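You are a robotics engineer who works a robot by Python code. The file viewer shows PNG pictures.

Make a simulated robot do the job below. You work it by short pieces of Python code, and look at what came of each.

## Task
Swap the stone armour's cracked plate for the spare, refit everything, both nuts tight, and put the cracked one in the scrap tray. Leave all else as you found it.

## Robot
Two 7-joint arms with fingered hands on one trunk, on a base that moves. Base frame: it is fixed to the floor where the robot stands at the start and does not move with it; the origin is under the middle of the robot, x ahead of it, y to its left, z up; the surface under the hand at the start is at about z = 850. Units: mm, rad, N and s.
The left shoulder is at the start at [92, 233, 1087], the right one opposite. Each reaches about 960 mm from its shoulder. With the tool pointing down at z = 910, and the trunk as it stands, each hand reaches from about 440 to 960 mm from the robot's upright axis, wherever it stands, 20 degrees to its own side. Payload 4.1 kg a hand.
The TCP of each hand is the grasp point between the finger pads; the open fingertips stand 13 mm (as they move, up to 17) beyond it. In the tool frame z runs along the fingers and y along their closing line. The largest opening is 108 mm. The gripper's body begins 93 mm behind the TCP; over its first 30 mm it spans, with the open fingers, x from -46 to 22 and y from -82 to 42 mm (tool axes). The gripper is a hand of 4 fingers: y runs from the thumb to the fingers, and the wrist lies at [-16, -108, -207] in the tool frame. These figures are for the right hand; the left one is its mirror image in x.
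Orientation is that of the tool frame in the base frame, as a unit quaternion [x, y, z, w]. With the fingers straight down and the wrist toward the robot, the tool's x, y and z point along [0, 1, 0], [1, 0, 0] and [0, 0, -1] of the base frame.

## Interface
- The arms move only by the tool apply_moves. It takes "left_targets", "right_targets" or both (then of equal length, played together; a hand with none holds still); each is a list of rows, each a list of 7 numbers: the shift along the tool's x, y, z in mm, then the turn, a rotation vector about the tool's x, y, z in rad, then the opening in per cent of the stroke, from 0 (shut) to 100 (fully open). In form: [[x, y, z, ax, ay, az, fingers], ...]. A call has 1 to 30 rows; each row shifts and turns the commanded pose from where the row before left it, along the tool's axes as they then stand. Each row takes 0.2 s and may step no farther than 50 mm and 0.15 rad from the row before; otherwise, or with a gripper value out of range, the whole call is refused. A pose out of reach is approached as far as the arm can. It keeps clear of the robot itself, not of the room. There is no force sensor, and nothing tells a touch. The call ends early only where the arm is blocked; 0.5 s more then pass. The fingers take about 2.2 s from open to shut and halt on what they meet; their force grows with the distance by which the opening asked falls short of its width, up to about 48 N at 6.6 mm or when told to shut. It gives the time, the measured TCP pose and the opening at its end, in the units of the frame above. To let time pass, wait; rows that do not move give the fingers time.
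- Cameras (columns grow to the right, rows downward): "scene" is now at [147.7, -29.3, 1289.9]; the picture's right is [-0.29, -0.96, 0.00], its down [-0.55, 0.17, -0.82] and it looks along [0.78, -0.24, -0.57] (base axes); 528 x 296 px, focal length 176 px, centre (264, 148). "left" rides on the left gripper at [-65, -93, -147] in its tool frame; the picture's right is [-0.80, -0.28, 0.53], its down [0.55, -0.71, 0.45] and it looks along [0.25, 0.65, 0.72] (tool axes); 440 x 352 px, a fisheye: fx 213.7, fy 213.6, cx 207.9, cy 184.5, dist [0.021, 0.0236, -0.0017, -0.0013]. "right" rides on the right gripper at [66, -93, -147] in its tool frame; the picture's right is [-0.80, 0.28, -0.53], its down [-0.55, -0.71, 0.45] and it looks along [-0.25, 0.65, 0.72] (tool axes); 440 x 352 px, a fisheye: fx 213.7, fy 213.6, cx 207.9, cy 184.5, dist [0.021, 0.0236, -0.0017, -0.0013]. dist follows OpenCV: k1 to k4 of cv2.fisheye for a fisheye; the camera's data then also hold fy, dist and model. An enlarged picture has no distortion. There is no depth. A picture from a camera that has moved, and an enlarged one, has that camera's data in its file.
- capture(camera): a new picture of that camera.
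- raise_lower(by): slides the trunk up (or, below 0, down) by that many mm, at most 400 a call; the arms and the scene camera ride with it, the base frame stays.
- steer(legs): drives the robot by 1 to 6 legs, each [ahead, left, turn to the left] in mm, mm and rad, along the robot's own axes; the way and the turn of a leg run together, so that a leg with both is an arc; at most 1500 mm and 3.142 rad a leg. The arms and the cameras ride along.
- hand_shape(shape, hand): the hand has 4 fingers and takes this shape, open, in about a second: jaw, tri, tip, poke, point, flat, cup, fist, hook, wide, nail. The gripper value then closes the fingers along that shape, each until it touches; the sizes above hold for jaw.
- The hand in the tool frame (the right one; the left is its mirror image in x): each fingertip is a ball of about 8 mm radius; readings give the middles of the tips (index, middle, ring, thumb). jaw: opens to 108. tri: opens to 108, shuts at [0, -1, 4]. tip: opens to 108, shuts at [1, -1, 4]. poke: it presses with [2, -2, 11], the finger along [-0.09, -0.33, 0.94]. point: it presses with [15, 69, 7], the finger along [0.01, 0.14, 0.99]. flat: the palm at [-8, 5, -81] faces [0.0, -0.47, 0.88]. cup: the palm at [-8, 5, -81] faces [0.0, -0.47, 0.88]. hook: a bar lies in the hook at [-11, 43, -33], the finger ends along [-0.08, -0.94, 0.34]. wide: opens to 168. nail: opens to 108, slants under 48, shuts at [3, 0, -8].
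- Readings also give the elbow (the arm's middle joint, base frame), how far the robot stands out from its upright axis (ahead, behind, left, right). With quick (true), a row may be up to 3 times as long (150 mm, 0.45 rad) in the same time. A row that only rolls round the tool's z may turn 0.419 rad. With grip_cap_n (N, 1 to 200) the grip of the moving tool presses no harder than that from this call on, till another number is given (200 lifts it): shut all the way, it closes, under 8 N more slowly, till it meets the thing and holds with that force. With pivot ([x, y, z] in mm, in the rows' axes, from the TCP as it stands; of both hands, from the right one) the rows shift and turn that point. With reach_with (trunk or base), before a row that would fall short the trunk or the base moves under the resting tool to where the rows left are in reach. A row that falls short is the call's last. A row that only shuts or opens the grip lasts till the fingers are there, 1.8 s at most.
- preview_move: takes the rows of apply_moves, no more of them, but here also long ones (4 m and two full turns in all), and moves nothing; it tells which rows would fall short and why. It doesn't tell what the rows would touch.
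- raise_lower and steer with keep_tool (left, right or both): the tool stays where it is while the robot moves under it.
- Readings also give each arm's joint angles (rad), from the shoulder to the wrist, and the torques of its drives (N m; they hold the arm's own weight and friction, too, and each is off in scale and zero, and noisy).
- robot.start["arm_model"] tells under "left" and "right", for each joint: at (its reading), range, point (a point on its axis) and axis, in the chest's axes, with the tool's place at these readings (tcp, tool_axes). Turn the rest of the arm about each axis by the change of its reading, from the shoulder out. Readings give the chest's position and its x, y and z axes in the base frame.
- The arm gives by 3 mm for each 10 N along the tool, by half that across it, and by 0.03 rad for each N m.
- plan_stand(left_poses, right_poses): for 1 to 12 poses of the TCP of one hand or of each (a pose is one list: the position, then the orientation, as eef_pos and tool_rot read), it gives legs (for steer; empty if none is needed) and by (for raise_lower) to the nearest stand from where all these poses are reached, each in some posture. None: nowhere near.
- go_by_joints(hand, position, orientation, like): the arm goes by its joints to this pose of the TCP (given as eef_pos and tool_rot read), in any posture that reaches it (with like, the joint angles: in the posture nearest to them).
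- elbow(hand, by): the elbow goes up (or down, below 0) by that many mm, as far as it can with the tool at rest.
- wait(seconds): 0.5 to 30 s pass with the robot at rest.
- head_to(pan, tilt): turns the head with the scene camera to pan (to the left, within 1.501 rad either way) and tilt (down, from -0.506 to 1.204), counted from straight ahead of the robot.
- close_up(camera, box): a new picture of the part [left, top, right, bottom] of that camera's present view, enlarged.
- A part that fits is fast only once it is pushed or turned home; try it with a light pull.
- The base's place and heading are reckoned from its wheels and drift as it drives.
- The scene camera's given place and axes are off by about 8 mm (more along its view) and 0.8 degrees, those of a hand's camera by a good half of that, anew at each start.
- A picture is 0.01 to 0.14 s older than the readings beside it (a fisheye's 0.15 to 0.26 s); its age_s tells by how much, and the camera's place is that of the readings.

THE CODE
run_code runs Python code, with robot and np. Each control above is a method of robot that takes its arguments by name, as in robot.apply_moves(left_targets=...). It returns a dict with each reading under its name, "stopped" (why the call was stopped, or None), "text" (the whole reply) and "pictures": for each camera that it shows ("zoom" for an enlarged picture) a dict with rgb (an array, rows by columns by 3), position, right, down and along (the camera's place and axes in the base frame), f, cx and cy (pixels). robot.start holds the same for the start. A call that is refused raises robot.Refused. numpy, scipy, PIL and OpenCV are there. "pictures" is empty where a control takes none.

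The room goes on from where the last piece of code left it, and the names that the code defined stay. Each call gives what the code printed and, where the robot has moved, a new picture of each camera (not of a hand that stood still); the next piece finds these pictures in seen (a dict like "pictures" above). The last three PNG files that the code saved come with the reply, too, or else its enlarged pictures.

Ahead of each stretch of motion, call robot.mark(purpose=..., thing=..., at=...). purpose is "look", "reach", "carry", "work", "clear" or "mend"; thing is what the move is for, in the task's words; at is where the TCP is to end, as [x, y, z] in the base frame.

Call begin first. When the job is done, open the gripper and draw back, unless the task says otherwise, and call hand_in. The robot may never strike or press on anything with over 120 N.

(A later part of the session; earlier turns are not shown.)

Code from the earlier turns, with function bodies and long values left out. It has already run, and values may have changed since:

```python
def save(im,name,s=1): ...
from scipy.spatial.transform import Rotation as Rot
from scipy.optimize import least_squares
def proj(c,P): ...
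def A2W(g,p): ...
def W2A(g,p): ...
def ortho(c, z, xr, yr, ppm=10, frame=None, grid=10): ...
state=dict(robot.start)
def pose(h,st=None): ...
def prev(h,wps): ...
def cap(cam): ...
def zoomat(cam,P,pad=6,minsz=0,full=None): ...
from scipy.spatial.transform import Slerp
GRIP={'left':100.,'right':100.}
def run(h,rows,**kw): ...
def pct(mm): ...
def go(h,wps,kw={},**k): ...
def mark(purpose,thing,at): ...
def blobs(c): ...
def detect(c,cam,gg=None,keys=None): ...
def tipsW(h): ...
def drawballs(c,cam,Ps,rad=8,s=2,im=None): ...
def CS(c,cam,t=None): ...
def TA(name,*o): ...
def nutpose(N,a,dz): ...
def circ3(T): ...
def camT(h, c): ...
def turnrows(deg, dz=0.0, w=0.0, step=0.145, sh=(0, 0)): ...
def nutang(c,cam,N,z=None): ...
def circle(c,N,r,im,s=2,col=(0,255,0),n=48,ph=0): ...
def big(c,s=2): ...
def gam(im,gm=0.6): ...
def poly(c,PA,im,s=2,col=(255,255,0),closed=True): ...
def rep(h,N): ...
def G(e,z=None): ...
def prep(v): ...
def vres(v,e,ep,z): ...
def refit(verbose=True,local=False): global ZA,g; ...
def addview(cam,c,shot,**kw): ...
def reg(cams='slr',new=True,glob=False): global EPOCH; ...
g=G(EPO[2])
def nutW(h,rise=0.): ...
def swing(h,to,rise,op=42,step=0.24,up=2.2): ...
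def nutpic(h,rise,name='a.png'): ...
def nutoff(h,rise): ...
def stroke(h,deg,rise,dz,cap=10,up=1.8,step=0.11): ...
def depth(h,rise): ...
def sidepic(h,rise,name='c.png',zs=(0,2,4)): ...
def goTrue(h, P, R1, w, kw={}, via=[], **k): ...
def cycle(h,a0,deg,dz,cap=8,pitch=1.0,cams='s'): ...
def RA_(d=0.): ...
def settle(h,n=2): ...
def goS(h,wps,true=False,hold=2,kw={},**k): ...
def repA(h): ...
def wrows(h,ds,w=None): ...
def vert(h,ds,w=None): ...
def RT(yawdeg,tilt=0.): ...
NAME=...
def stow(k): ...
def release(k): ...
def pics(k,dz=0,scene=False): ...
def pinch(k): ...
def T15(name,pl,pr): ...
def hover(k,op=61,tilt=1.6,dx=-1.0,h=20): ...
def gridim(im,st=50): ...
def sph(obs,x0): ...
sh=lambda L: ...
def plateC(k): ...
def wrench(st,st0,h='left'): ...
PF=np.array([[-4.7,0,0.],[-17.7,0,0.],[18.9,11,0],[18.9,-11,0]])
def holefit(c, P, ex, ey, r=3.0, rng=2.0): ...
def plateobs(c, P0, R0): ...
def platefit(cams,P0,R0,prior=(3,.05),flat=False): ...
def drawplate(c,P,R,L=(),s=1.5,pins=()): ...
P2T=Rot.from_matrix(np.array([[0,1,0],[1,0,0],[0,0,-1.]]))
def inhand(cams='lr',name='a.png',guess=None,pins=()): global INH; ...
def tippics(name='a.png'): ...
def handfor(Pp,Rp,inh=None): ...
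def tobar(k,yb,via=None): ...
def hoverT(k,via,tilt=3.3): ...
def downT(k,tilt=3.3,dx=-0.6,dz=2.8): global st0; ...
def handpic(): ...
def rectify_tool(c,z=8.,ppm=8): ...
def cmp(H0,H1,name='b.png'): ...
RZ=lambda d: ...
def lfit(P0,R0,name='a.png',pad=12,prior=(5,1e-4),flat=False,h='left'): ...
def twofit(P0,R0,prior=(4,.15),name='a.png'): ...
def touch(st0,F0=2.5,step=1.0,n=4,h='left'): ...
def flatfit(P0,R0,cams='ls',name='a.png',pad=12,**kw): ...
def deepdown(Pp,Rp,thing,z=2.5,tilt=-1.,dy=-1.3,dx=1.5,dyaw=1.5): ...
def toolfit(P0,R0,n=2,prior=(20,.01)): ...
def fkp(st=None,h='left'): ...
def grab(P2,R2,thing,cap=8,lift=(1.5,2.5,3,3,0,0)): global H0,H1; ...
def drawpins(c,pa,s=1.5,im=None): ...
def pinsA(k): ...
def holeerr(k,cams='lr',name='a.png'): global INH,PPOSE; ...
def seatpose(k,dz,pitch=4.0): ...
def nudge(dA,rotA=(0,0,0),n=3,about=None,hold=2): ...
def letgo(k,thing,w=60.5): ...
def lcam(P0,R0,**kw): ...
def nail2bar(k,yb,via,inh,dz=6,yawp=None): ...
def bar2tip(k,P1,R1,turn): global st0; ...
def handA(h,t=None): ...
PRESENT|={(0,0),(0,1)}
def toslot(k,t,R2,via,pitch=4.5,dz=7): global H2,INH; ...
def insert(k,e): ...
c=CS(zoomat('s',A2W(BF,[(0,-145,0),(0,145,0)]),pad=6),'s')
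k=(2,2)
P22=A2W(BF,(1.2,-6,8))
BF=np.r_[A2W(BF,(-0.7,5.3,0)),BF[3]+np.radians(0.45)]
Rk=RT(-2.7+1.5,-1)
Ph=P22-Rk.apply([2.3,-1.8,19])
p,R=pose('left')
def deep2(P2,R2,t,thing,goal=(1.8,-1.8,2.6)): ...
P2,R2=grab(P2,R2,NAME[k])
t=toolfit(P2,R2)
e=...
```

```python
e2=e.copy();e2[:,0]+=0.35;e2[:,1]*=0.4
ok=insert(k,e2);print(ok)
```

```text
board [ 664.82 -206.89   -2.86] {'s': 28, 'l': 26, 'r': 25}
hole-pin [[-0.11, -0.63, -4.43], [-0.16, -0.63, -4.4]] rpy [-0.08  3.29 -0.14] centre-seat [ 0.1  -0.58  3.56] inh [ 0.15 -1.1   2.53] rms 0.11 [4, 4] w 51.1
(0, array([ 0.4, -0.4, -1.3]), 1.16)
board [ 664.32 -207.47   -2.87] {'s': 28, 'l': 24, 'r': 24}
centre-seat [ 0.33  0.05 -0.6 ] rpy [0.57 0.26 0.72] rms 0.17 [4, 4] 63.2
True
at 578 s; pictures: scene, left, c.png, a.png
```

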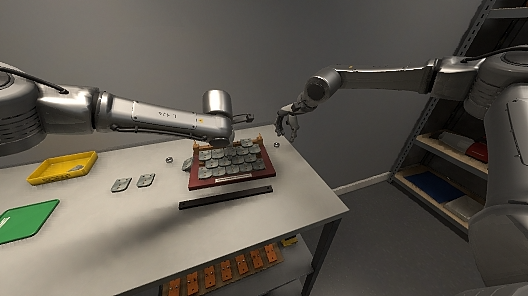

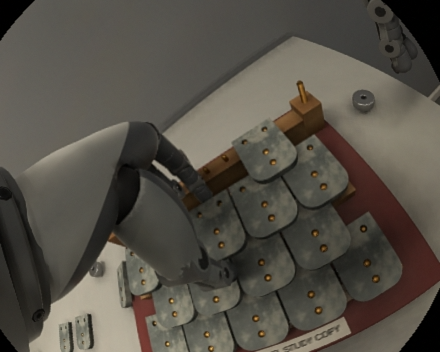

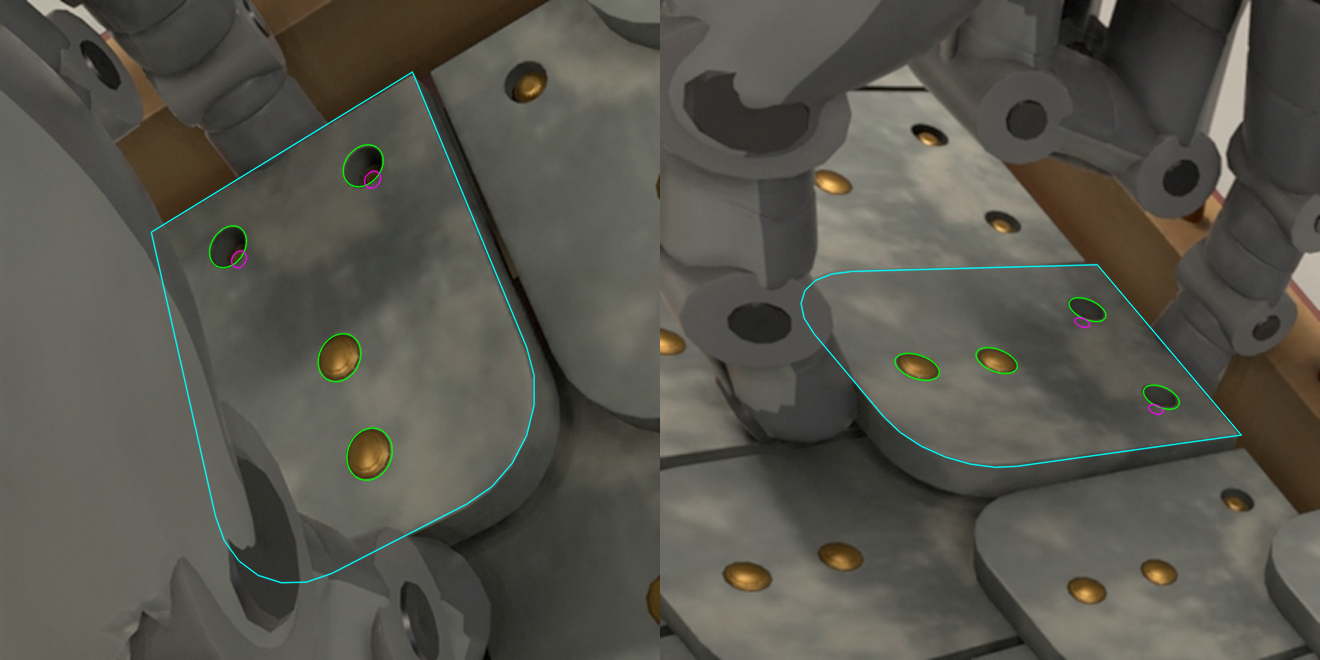

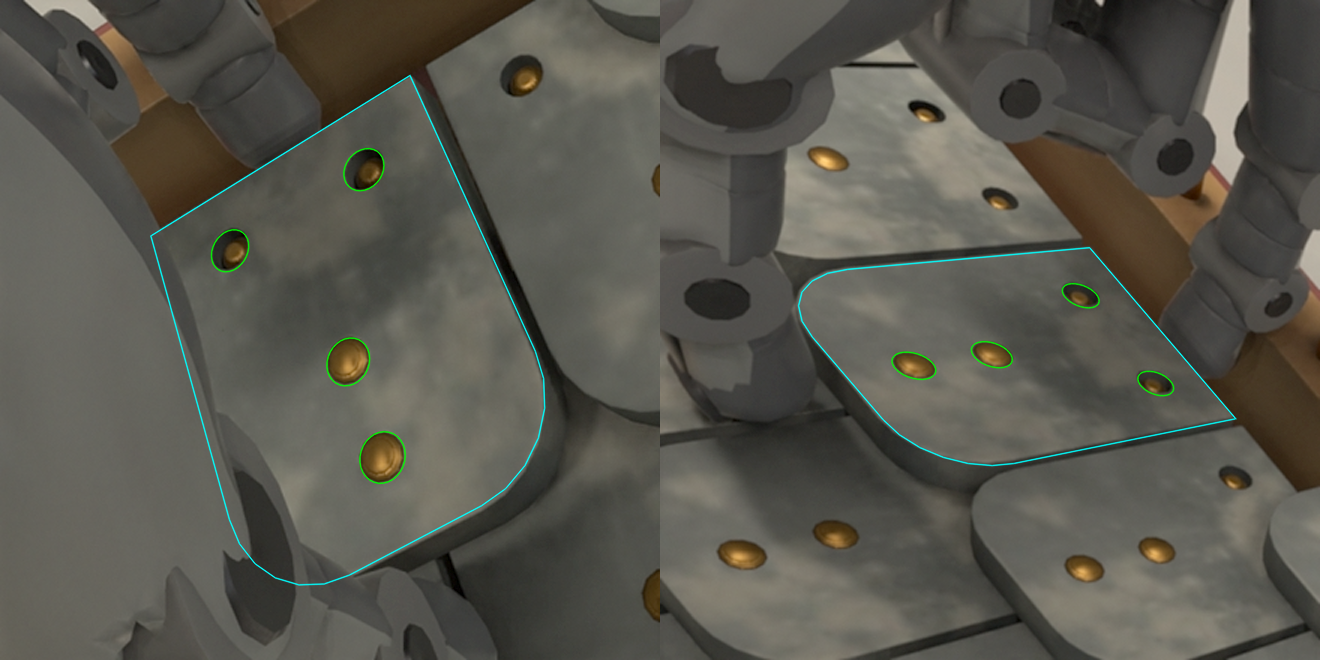

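```python
PRESENT.add((2,2))
P0=A2W(g,(58,158,-12));cs=[CS(zoomat('s',[P0],minsz=26),'s'),CS(zoomat('l',[P0],minsz=70),'l'),CS(zoomat('r',[P0],minsz=40),'r')]
save(gam(big(cs[0],2),.7),'a.png');save(gam(big(cs[1],2),.7),'b.png');save(gam(big(cs[2],2),.7),'c.png')
```

```text
at 578 s; pictures: a.png, b.png, c.png
```

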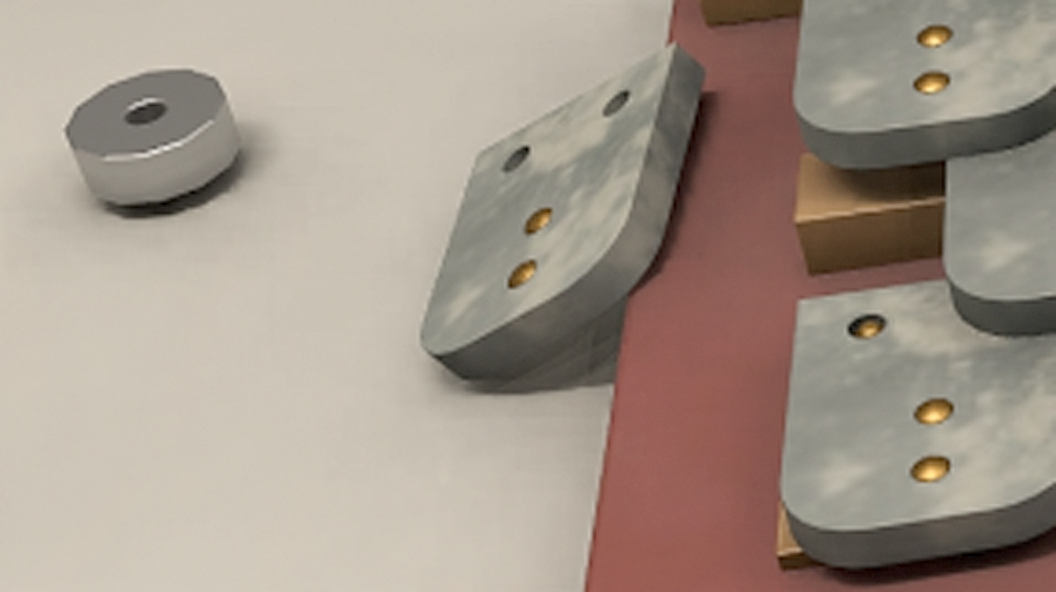

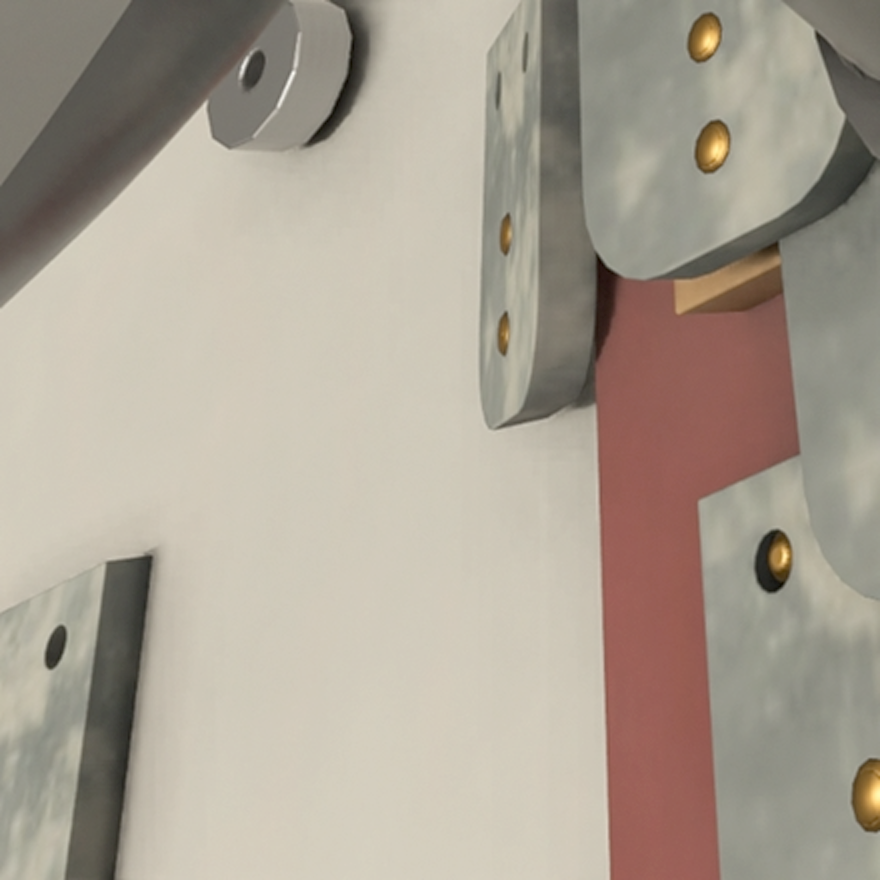

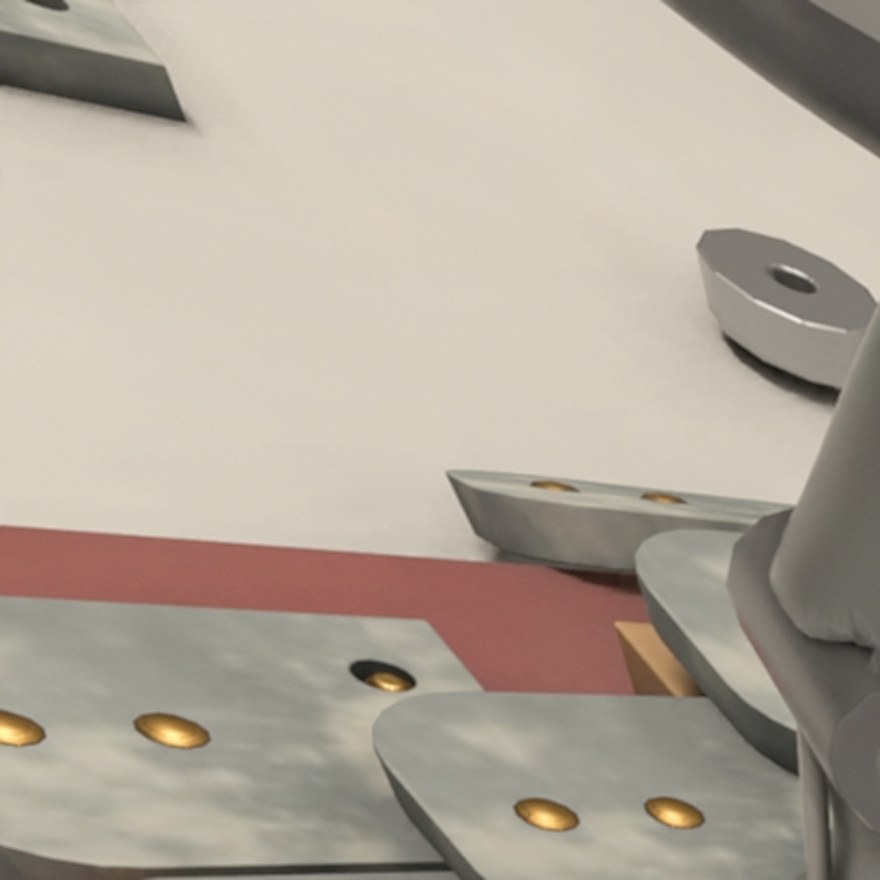

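```python
obs=[(cs[0],0,(538,221)),(cs[0],1,(522,274)),(cs[0],2,(516,158)),(cs[0],3,(616,103)),(cs[1],0,(506,234)),(cs[1],1,(503,333)),(cs[1],2,(498,90)),(cs[1],3,(526,52)),(cs[2],0,(663,498)),(cs[2],1,(553,486))]
R0=Rot.from_euler('z',g[3])*Rot.from_euler('x',-22,degrees=True)
def res(x):return np.concatenate([proj(c,P0+x[:3]+(R0*Rot.from_rotvec(x[3:])).apply(PF[i]))[0]-(np.array(q)-.5)/2 for c,i,q in obs])
s_=least_squares(res,np.zeros(6));P32=P0+s_.x[:3];R32=R0*Rot.from_rotvec(s_.x[3:]);print(W2A(g,P32),(Rot.from_euler('z',-g[3])*R32).as_euler('xyz',degrees=True),np.abs(s_.fun).max())
print('bottom corners',W2A(g,P32+R32.apply([[28,22,-8],[28,-22,-8],[-15,22,-8],[-15,-22,-8]])))
save(drawplate(cs[0],P32,R32,s=2),'a.png')
Rk=R32*Rot.from_euler('z',1.5,degrees=True)*RT(0,-1);P=P32-Rk.apply([2.0,-1.8,2.6]);print(W2A(g,P))
for n,tp in (('index',(0,39,7)),('thumb',(4,-39,5.5)),('index nail',(5,44,15.5)),('thumb nail',(9,-42,15.5)),('curl',(37,20,-15))):print(n,W2A(g,P+Rk.apply(tp)))
r=prev('left',[(A2W(g,(80,20,50)),RT(-2,0)),(A2W(g,(68,130,52)),Rk),(P-Rk.apply([0,0,25]),Rk),(P,Rk)]);print(r['text'])
```

```text
[ 82.18 160.45 -11.88] [-28.75  -3.25  -4.68] 1.4797080584954756
bottom corners [[112.29 173.47 -27.85]
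 [107.95 135.13  -6.72]
 [ 69.51 176.98 -30.3 ]
 [ 65.16 138.63  -9.16]]
[ 83.75 159.87  -8.53]
index [122.83 154.52 -12.33]
thumb [ 45.32 162.66 -17.59]
index nail [128.41 154.52 -21.88]
thumb nail [ 42.97 162.33 -28.92]
curl [105.97 198.45 -12.05]
every row is in reach
left fingertips at the last pose, as now bent (base frame): [[791.0, -60.0, 867.0], [754.0, -14.0, 918.0], [755.0, 5.0, 916.0], [715.0, -47.0, 860.0]]
at 578 s; pictures: scene, a.png
```

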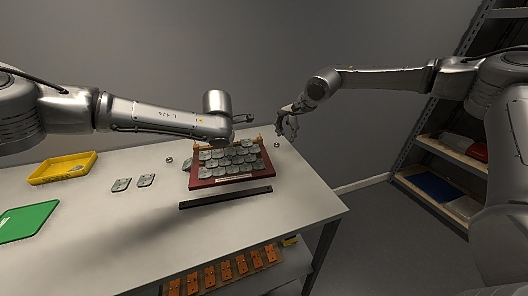

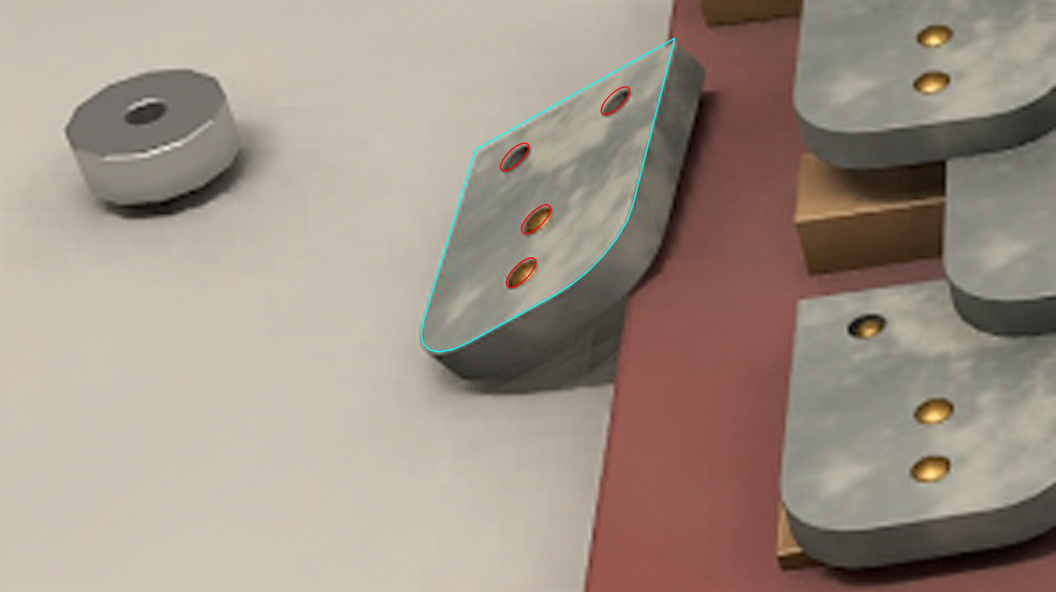

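```python
k=(3,2);Rk=R32*Rot.from_euler('z',5,degrees=True)*RT(0,0);P=P32-Rk.apply([1.8,-1.8,3.0]);Ph=P-Rk.apply([0,0,17]);p,R=pose('left');mark('reach',NAME[k],P)
Rm=Slerp([0,1],Rot.concatenate([R,Rk]))
goS('left',[(p+[-1,0,27],R,pct(63)),(A2W(g,(64,110,50)),Rm(.5),pct(64)),(A2W(g,(72,172,36)),Rk,pct(64)),(Ph-Rk.apply([0,0,8]),Rk,pct(64)),(Ph,Rk,pct(64))],v=18,rnd=15,hold=2)
reg('slr');repA('left');P2,R2=flatfit(P32,R32,cams='ls',prior=(3,.05));p,R=handA('left');print('rel rot',np.degrees(((R.inv()*R2)*P2T.inv()).as_rotvec()));t=toolfit(P2,R2)
save(gam(big(zoomat('s',[P32],minsz=34),2),.7),'b.png')
```

```text
board [ 663.63 -208.11   -2.83] {'s': 30, 'l': 28, 'r': 30}
true A [ 86.02 170.59   5.81] yaw rel -0.51 tilt [ -0.81 -27.79] | read A [ 85.02 169.12   5.83] w 64.8 tau [23.07, 6.39, 10.94, -1.02, -1.46, 0.58, 0.06]
plate [752.69 -52.58 865.78] [-29.19  -3.27  -8.  ] A [ 81.27 159.74 -11.59] tool [-1.13 -4.93 20.43] rms 0.25 [4, 4]
rel rot [ 0.23 -0.34  5.21]
toolfit [[-0.77, -3.71, 22.36], [-0.92, -3.97, 22.01]] 4
at 581 s; pictures: scene, left, a.png, b.png
```

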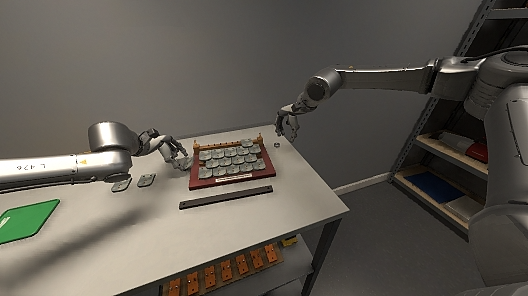

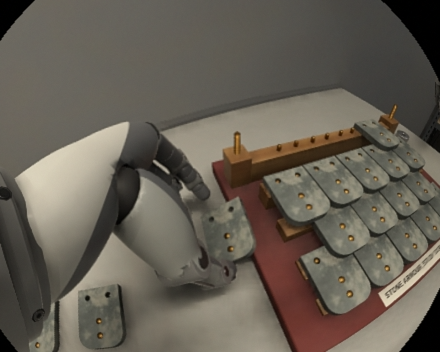

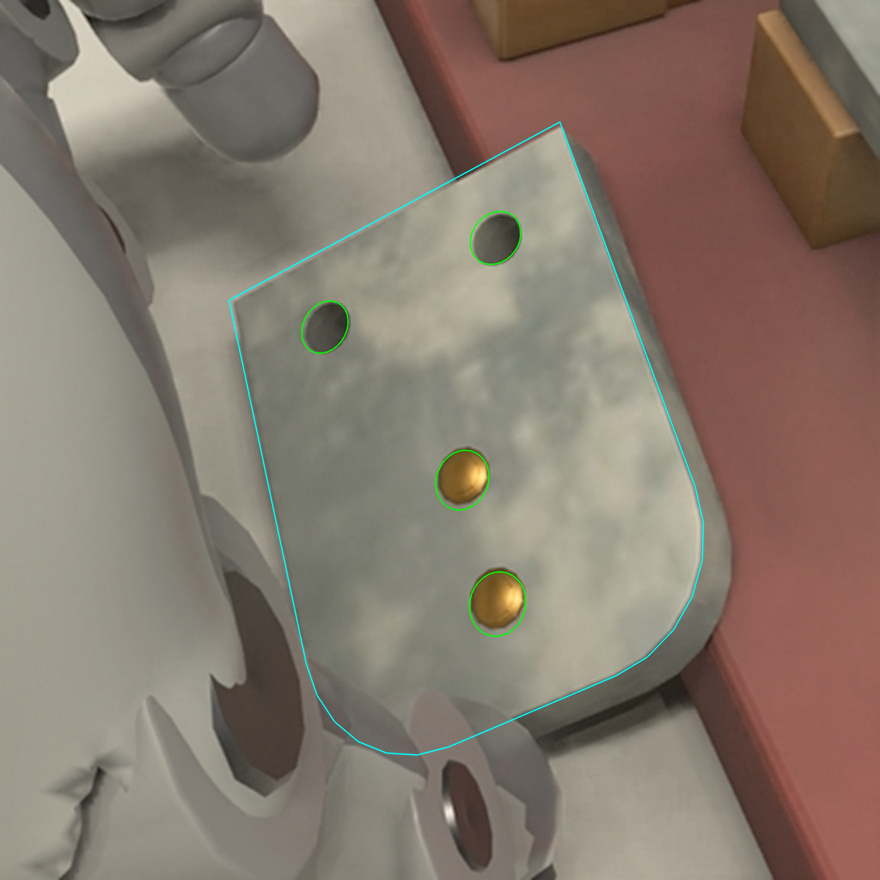

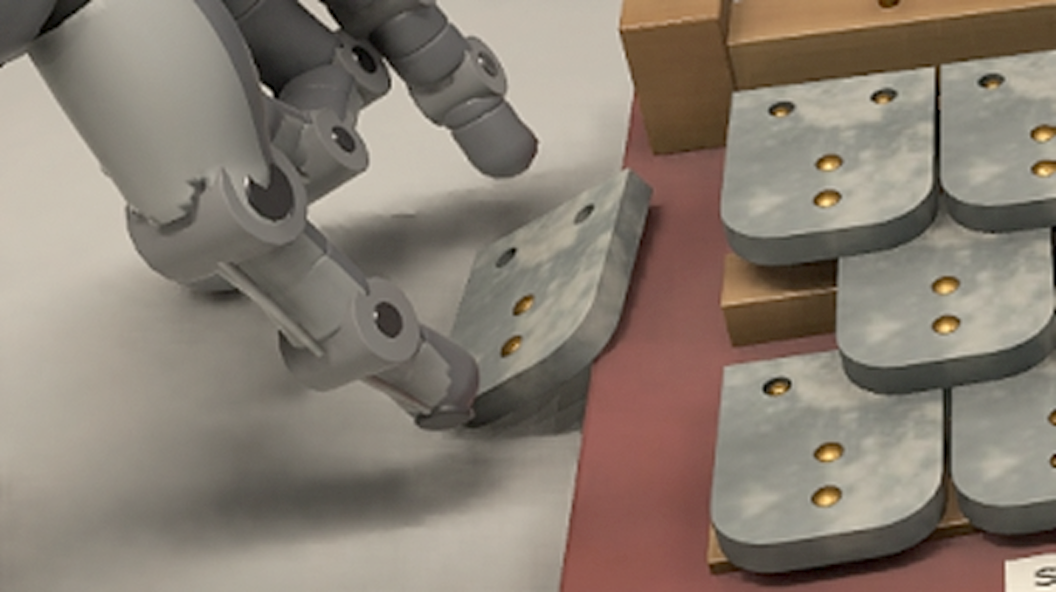

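```python
st0=state;t=deep2(P2,R2,np.array([-0.9,-4.0,21.5]),NAME[k],goal=(1.6,-3.0,3.0));print(wrench(state,st0)[2])
reg('slr');repA('left');P2,R2=flatfit(P2,R2,cams='ls',prior=(3,.05));save(gam(big(zoomat('s',[P32],minsz=30),2),.7),'b.png')
```

```text
toolfit [[1.5, -0.29, 2.07], [1.54, -0.21, 2.27]] 4
fk [ -1.9  -10.08 -15.14]
(0, array([-3. ,  1.8,  1.8]), 0.64)
board [ 663.86 -207.68   -2.88] {'s': 30, 'l': 27, 'r': 30}
true A [ 82.63 158.95 -10.55] yaw rel -0.38 tilt [ -0.92 -27.77] | read A [ 82.42 157.82  -9.37] w 64.8 tau [23.29, 7.43, 10.8, -0.41, -1.41, 0.63, 0.04]
plate [752.79 -52.14 866.11] [-28.9   -2.99  -7.78] A [ 81.   159.81 -11.26] tool [ 1.08 -1.65  0.19] rms 0.30 [4, 4]
at 583 s; pictures: scene, left, a.png, b.png
```

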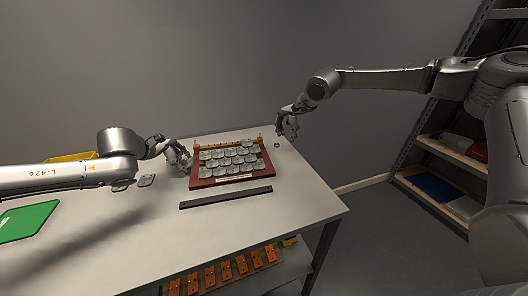

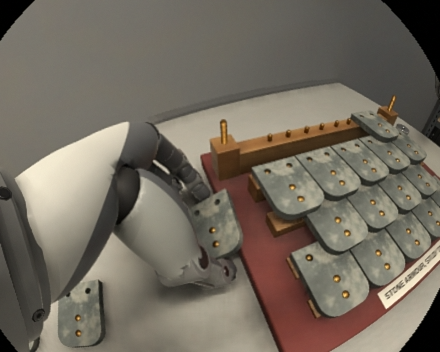

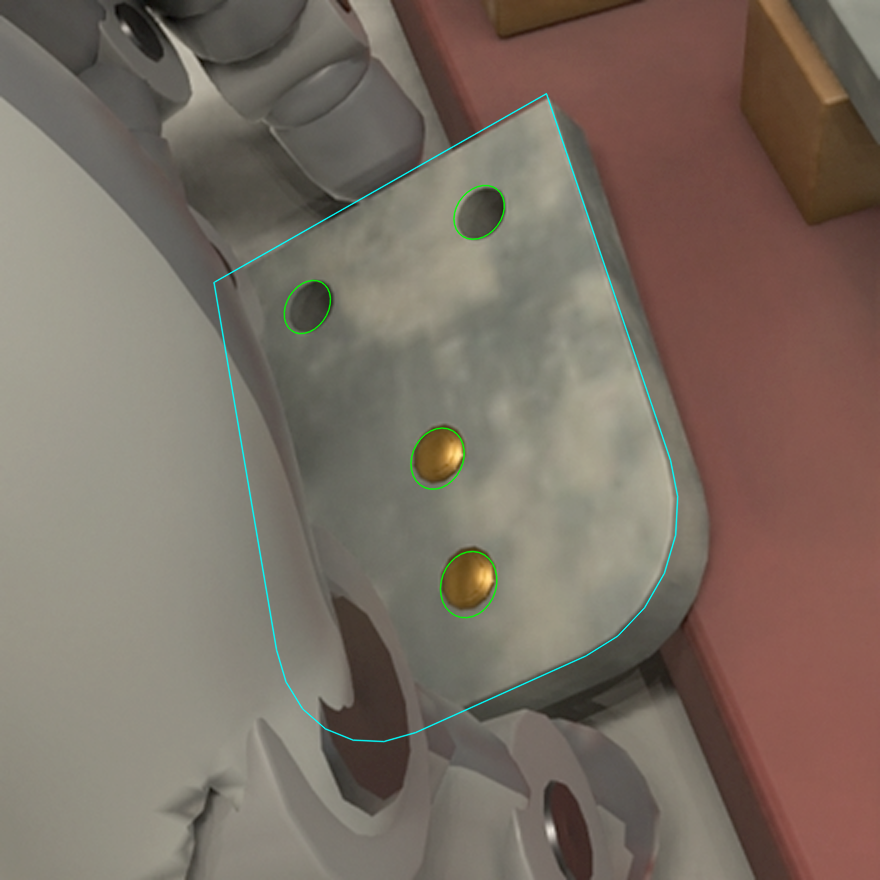

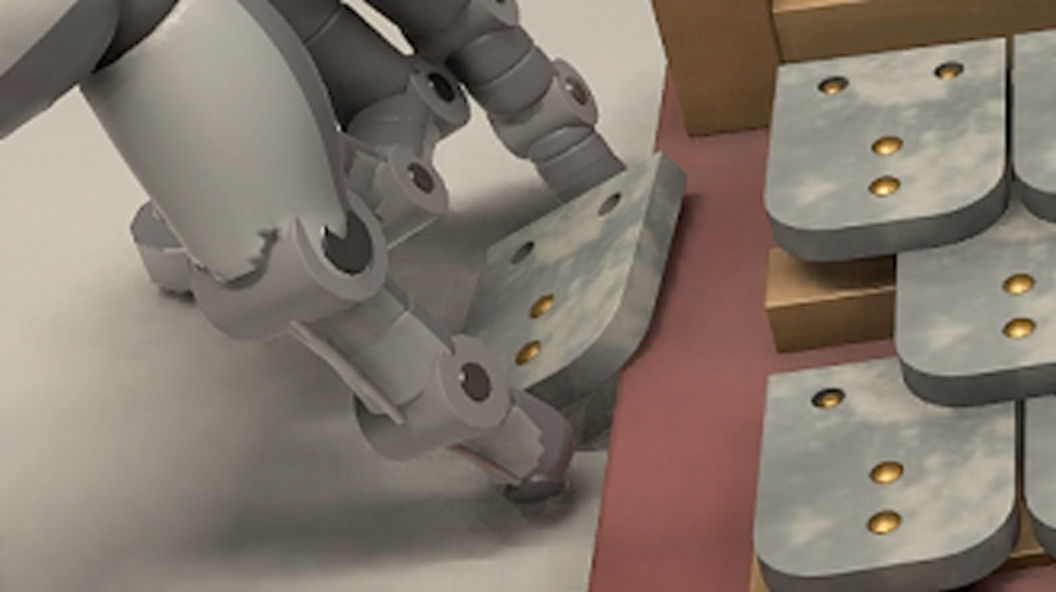

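```python
P2,R2=grab(P2,R2,NAME[k],lift=(1.5,2.5,3,4,3,0,0));t=toolfit(P2,R2)
```

```text
51.7 [[-0.5, 30.7, 3.5], [9.0, -3.0, -62.3], [27.2, -5.5, -71.1], [3.0, -36.3, 3.5]]
board [ 664.15 -207.45   -2.88] {'s': 30, 'l': 29, 'r': 30}
true A [ 81.36 156.52   3.02] yaw rel -0.40 tilt [ -0.73 -27.76] | read A [ 80.84 155.71   3.83] w 51.2 tau [23.69, 6.75, 11.13, -0.77, -1.45, 0.7, 0.07]
51.2 [[-0.5, 30.7, 3.5], [9.0, -3.0, -62.3], [27.2, -5.5, -71.1], [3.0, -36.3, 3.5]]
plate [751.88 -53.63 880.07] [-29.15  -3.57  -7.81] A [ 79.9  158.03   2.7 ] tool [ 1.45 -1.48 -0.47] rms 0.21 [4, 4]
toolfit [[2.04, -0.15, 1.47], [1.87, -0.34, 1.14]] 4
at 588 s; pictures: scene, left, b.png, a.png
```

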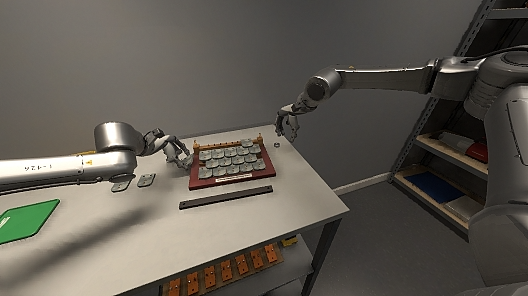

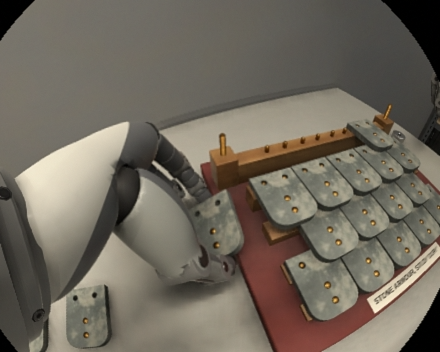

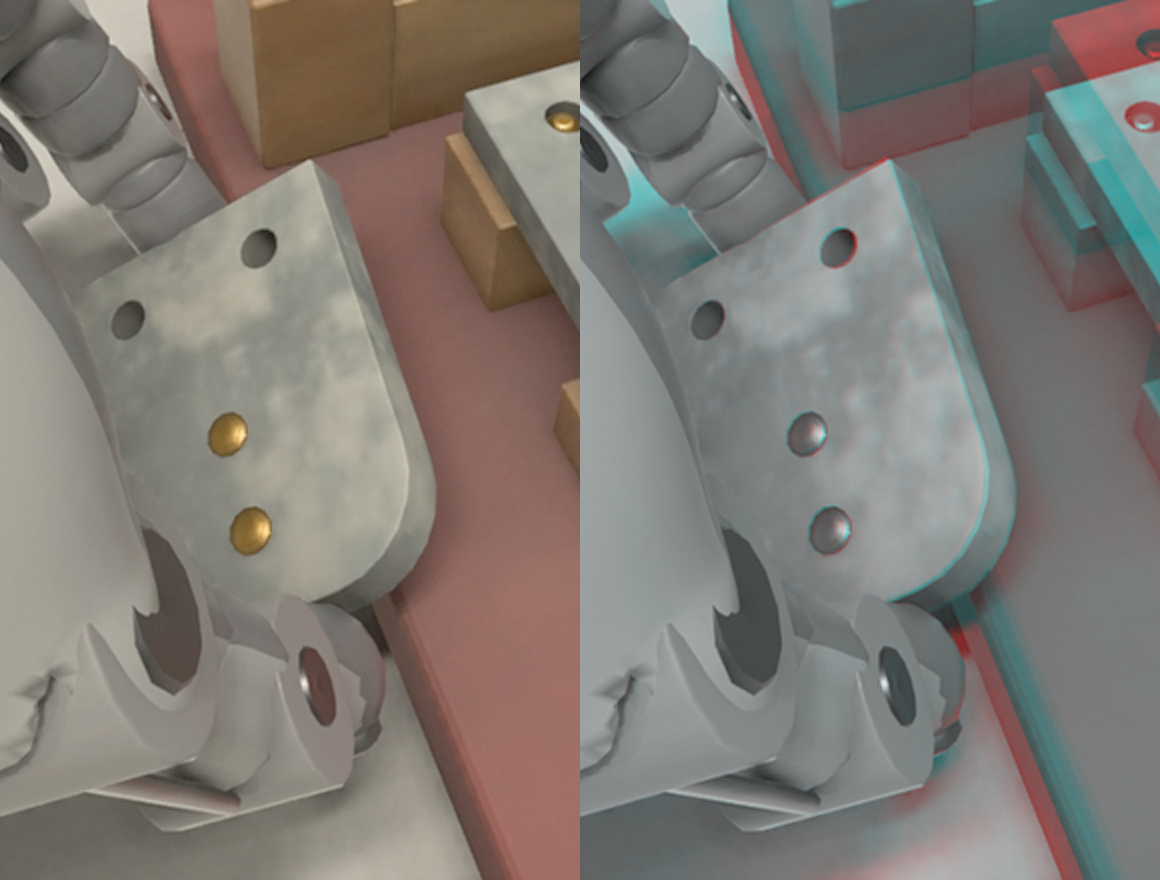

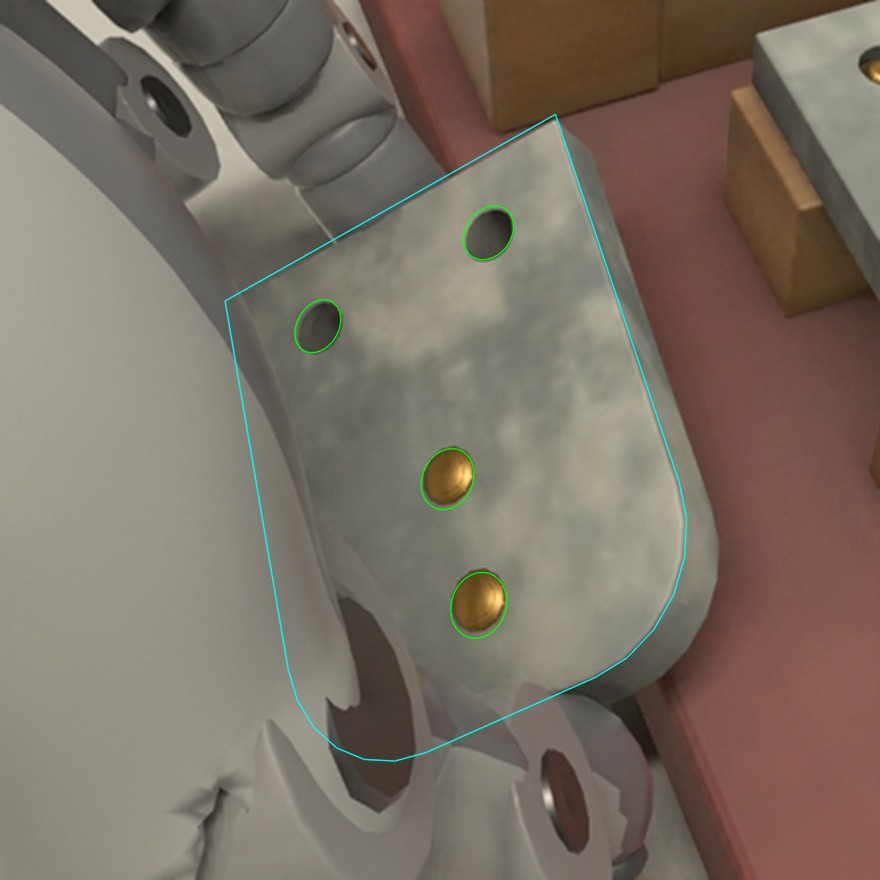

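```python
def via(pA,R,R1):
    Rm=Slerp([0,1],Rot.concatenate([R,R1]));return [(A2W(g,(64,158,40)),Rm(.3),0),(A2W(g,(64,95,52)),Rm(.7),0)]
e,eA=toslot(k,np.array([1.7,-1.0,0.6]),R2,via,pitch=5.5)
m=e.mean(0)
if np.abs(m[:2]).max()<4 and m[2]>4:
    nudge([-m[0]*.7,-m[1]*.7,-(m[2]-1.8)],[-eA[0]*0.8,0,-eA[2]*.8]);e,eA=holeerr(k,name='c.png');st0=state
```

```text
hover [120.51 -24.61  40.31]
board [ 664.02 -207.21   -2.9 ] {'s': 30, 'l': 24, 'r': 30}
hole-pin [[0.13, 0.35, 6.98], [0.68, 0.37, 6.54]] rpy [1.15 6.3  1.55] centre-seat [ 1.16 -0.28 15.69] inh [ 1.82 -0.7   1.49] rms 0.08 [4, 4] w 49.2
board [ 664.08 -208.21   -2.97] {'s': 30, 'l': 22, 'r': 30}
hole-pin [[0.92, 0.9, 2.46], [0.68, 0.91, 2.65]] rpy [-0.51  5.89 -0.68] centre-seat [ 1.47  1.19 11.35] inh [ 1.03 -0.64  0.98] rms 0.14 [4, 4] w 50.9
at 594 s; pictures: scene, left, b.png, a.png, c.png
```

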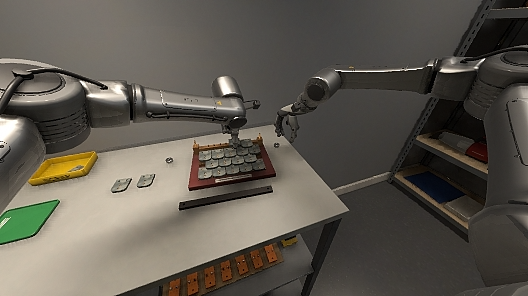

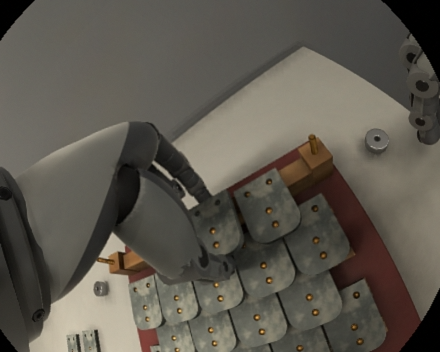

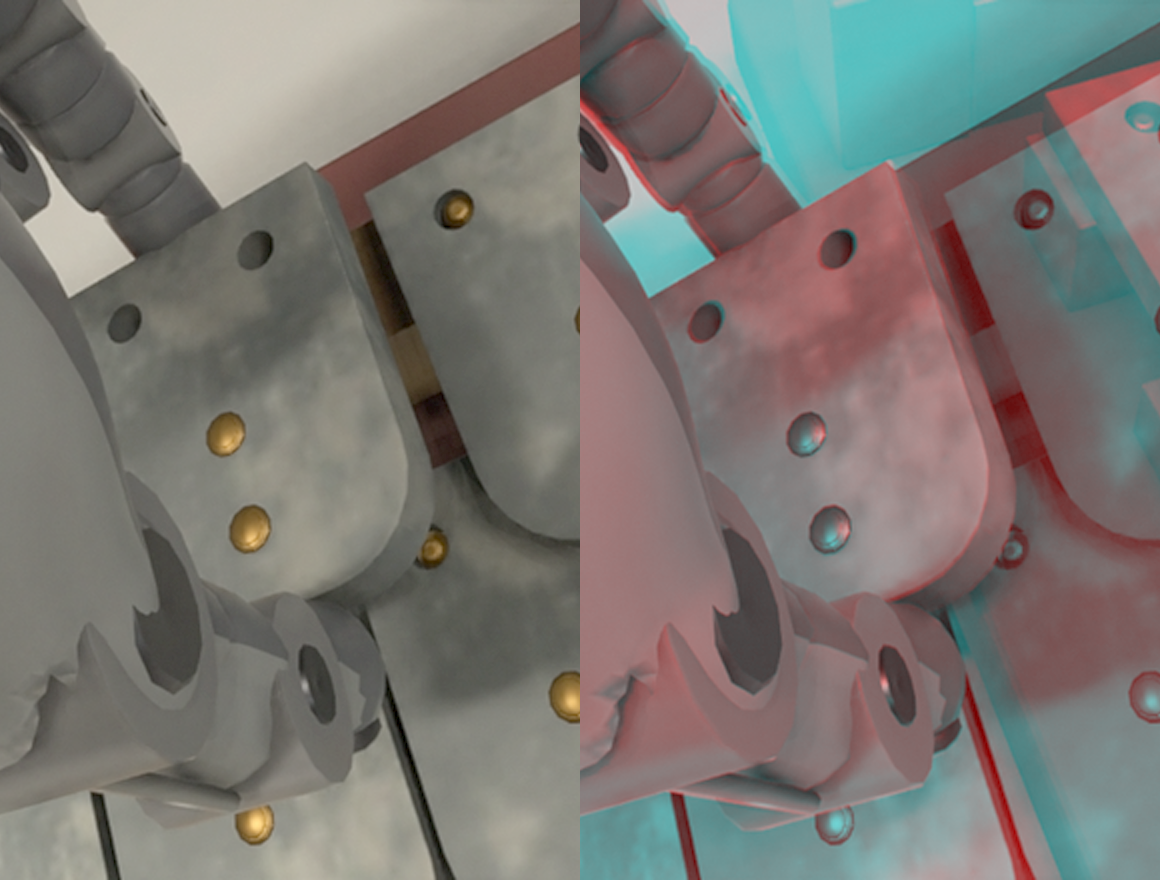

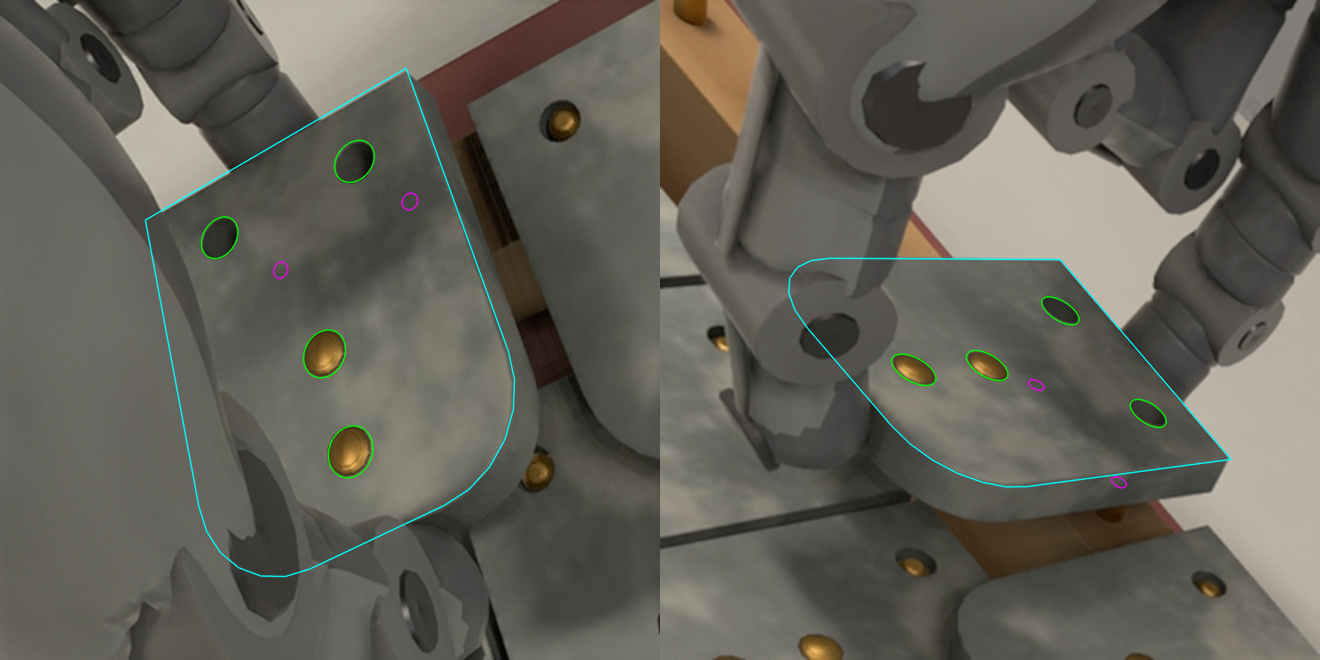

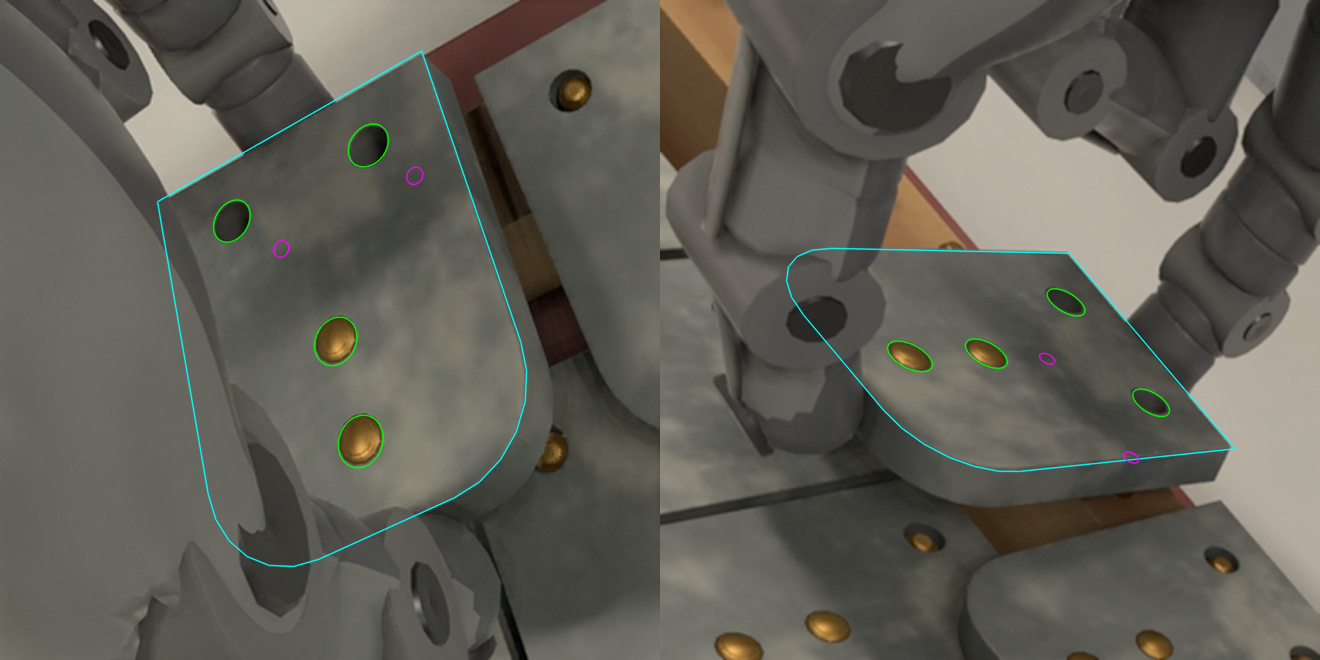

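```python
m=e.mean(0);nudge([-0.8,-0.6,-1.4],[0.3,0,0.4]);e,eA=holeerr(k,name='c.png');st0=state
pa=np.vstack([pinsA((3,0)),pinsA((3,1))])
cc={cam:CS(zoomat(cam,A2W(g,np.vstack([pa,pa-[0,0,7]])),pad=4),cam) for cam in 'sr'}
save(drawpins(cc['r'],pa,2),'a.png');save(drawpins(cc['s'],pa,2),'b.png')
```

```text
board [ 664.13 -207.38   -2.93] {'s': 30, 'l': 24, 'r': 30}
hole-pin [[-0.0, -0.66, 0.87], [-0.28, -0.66, 1.03]] rpy [-0.4   5.61 -0.77] centre-seat [ 0.48 -0.36  9.66] inh [1.68 0.28 2.17] rms 0.06 [4, 4] w 50.9
at 596 s; pictures: scene, c.png, a.png, b.png
```

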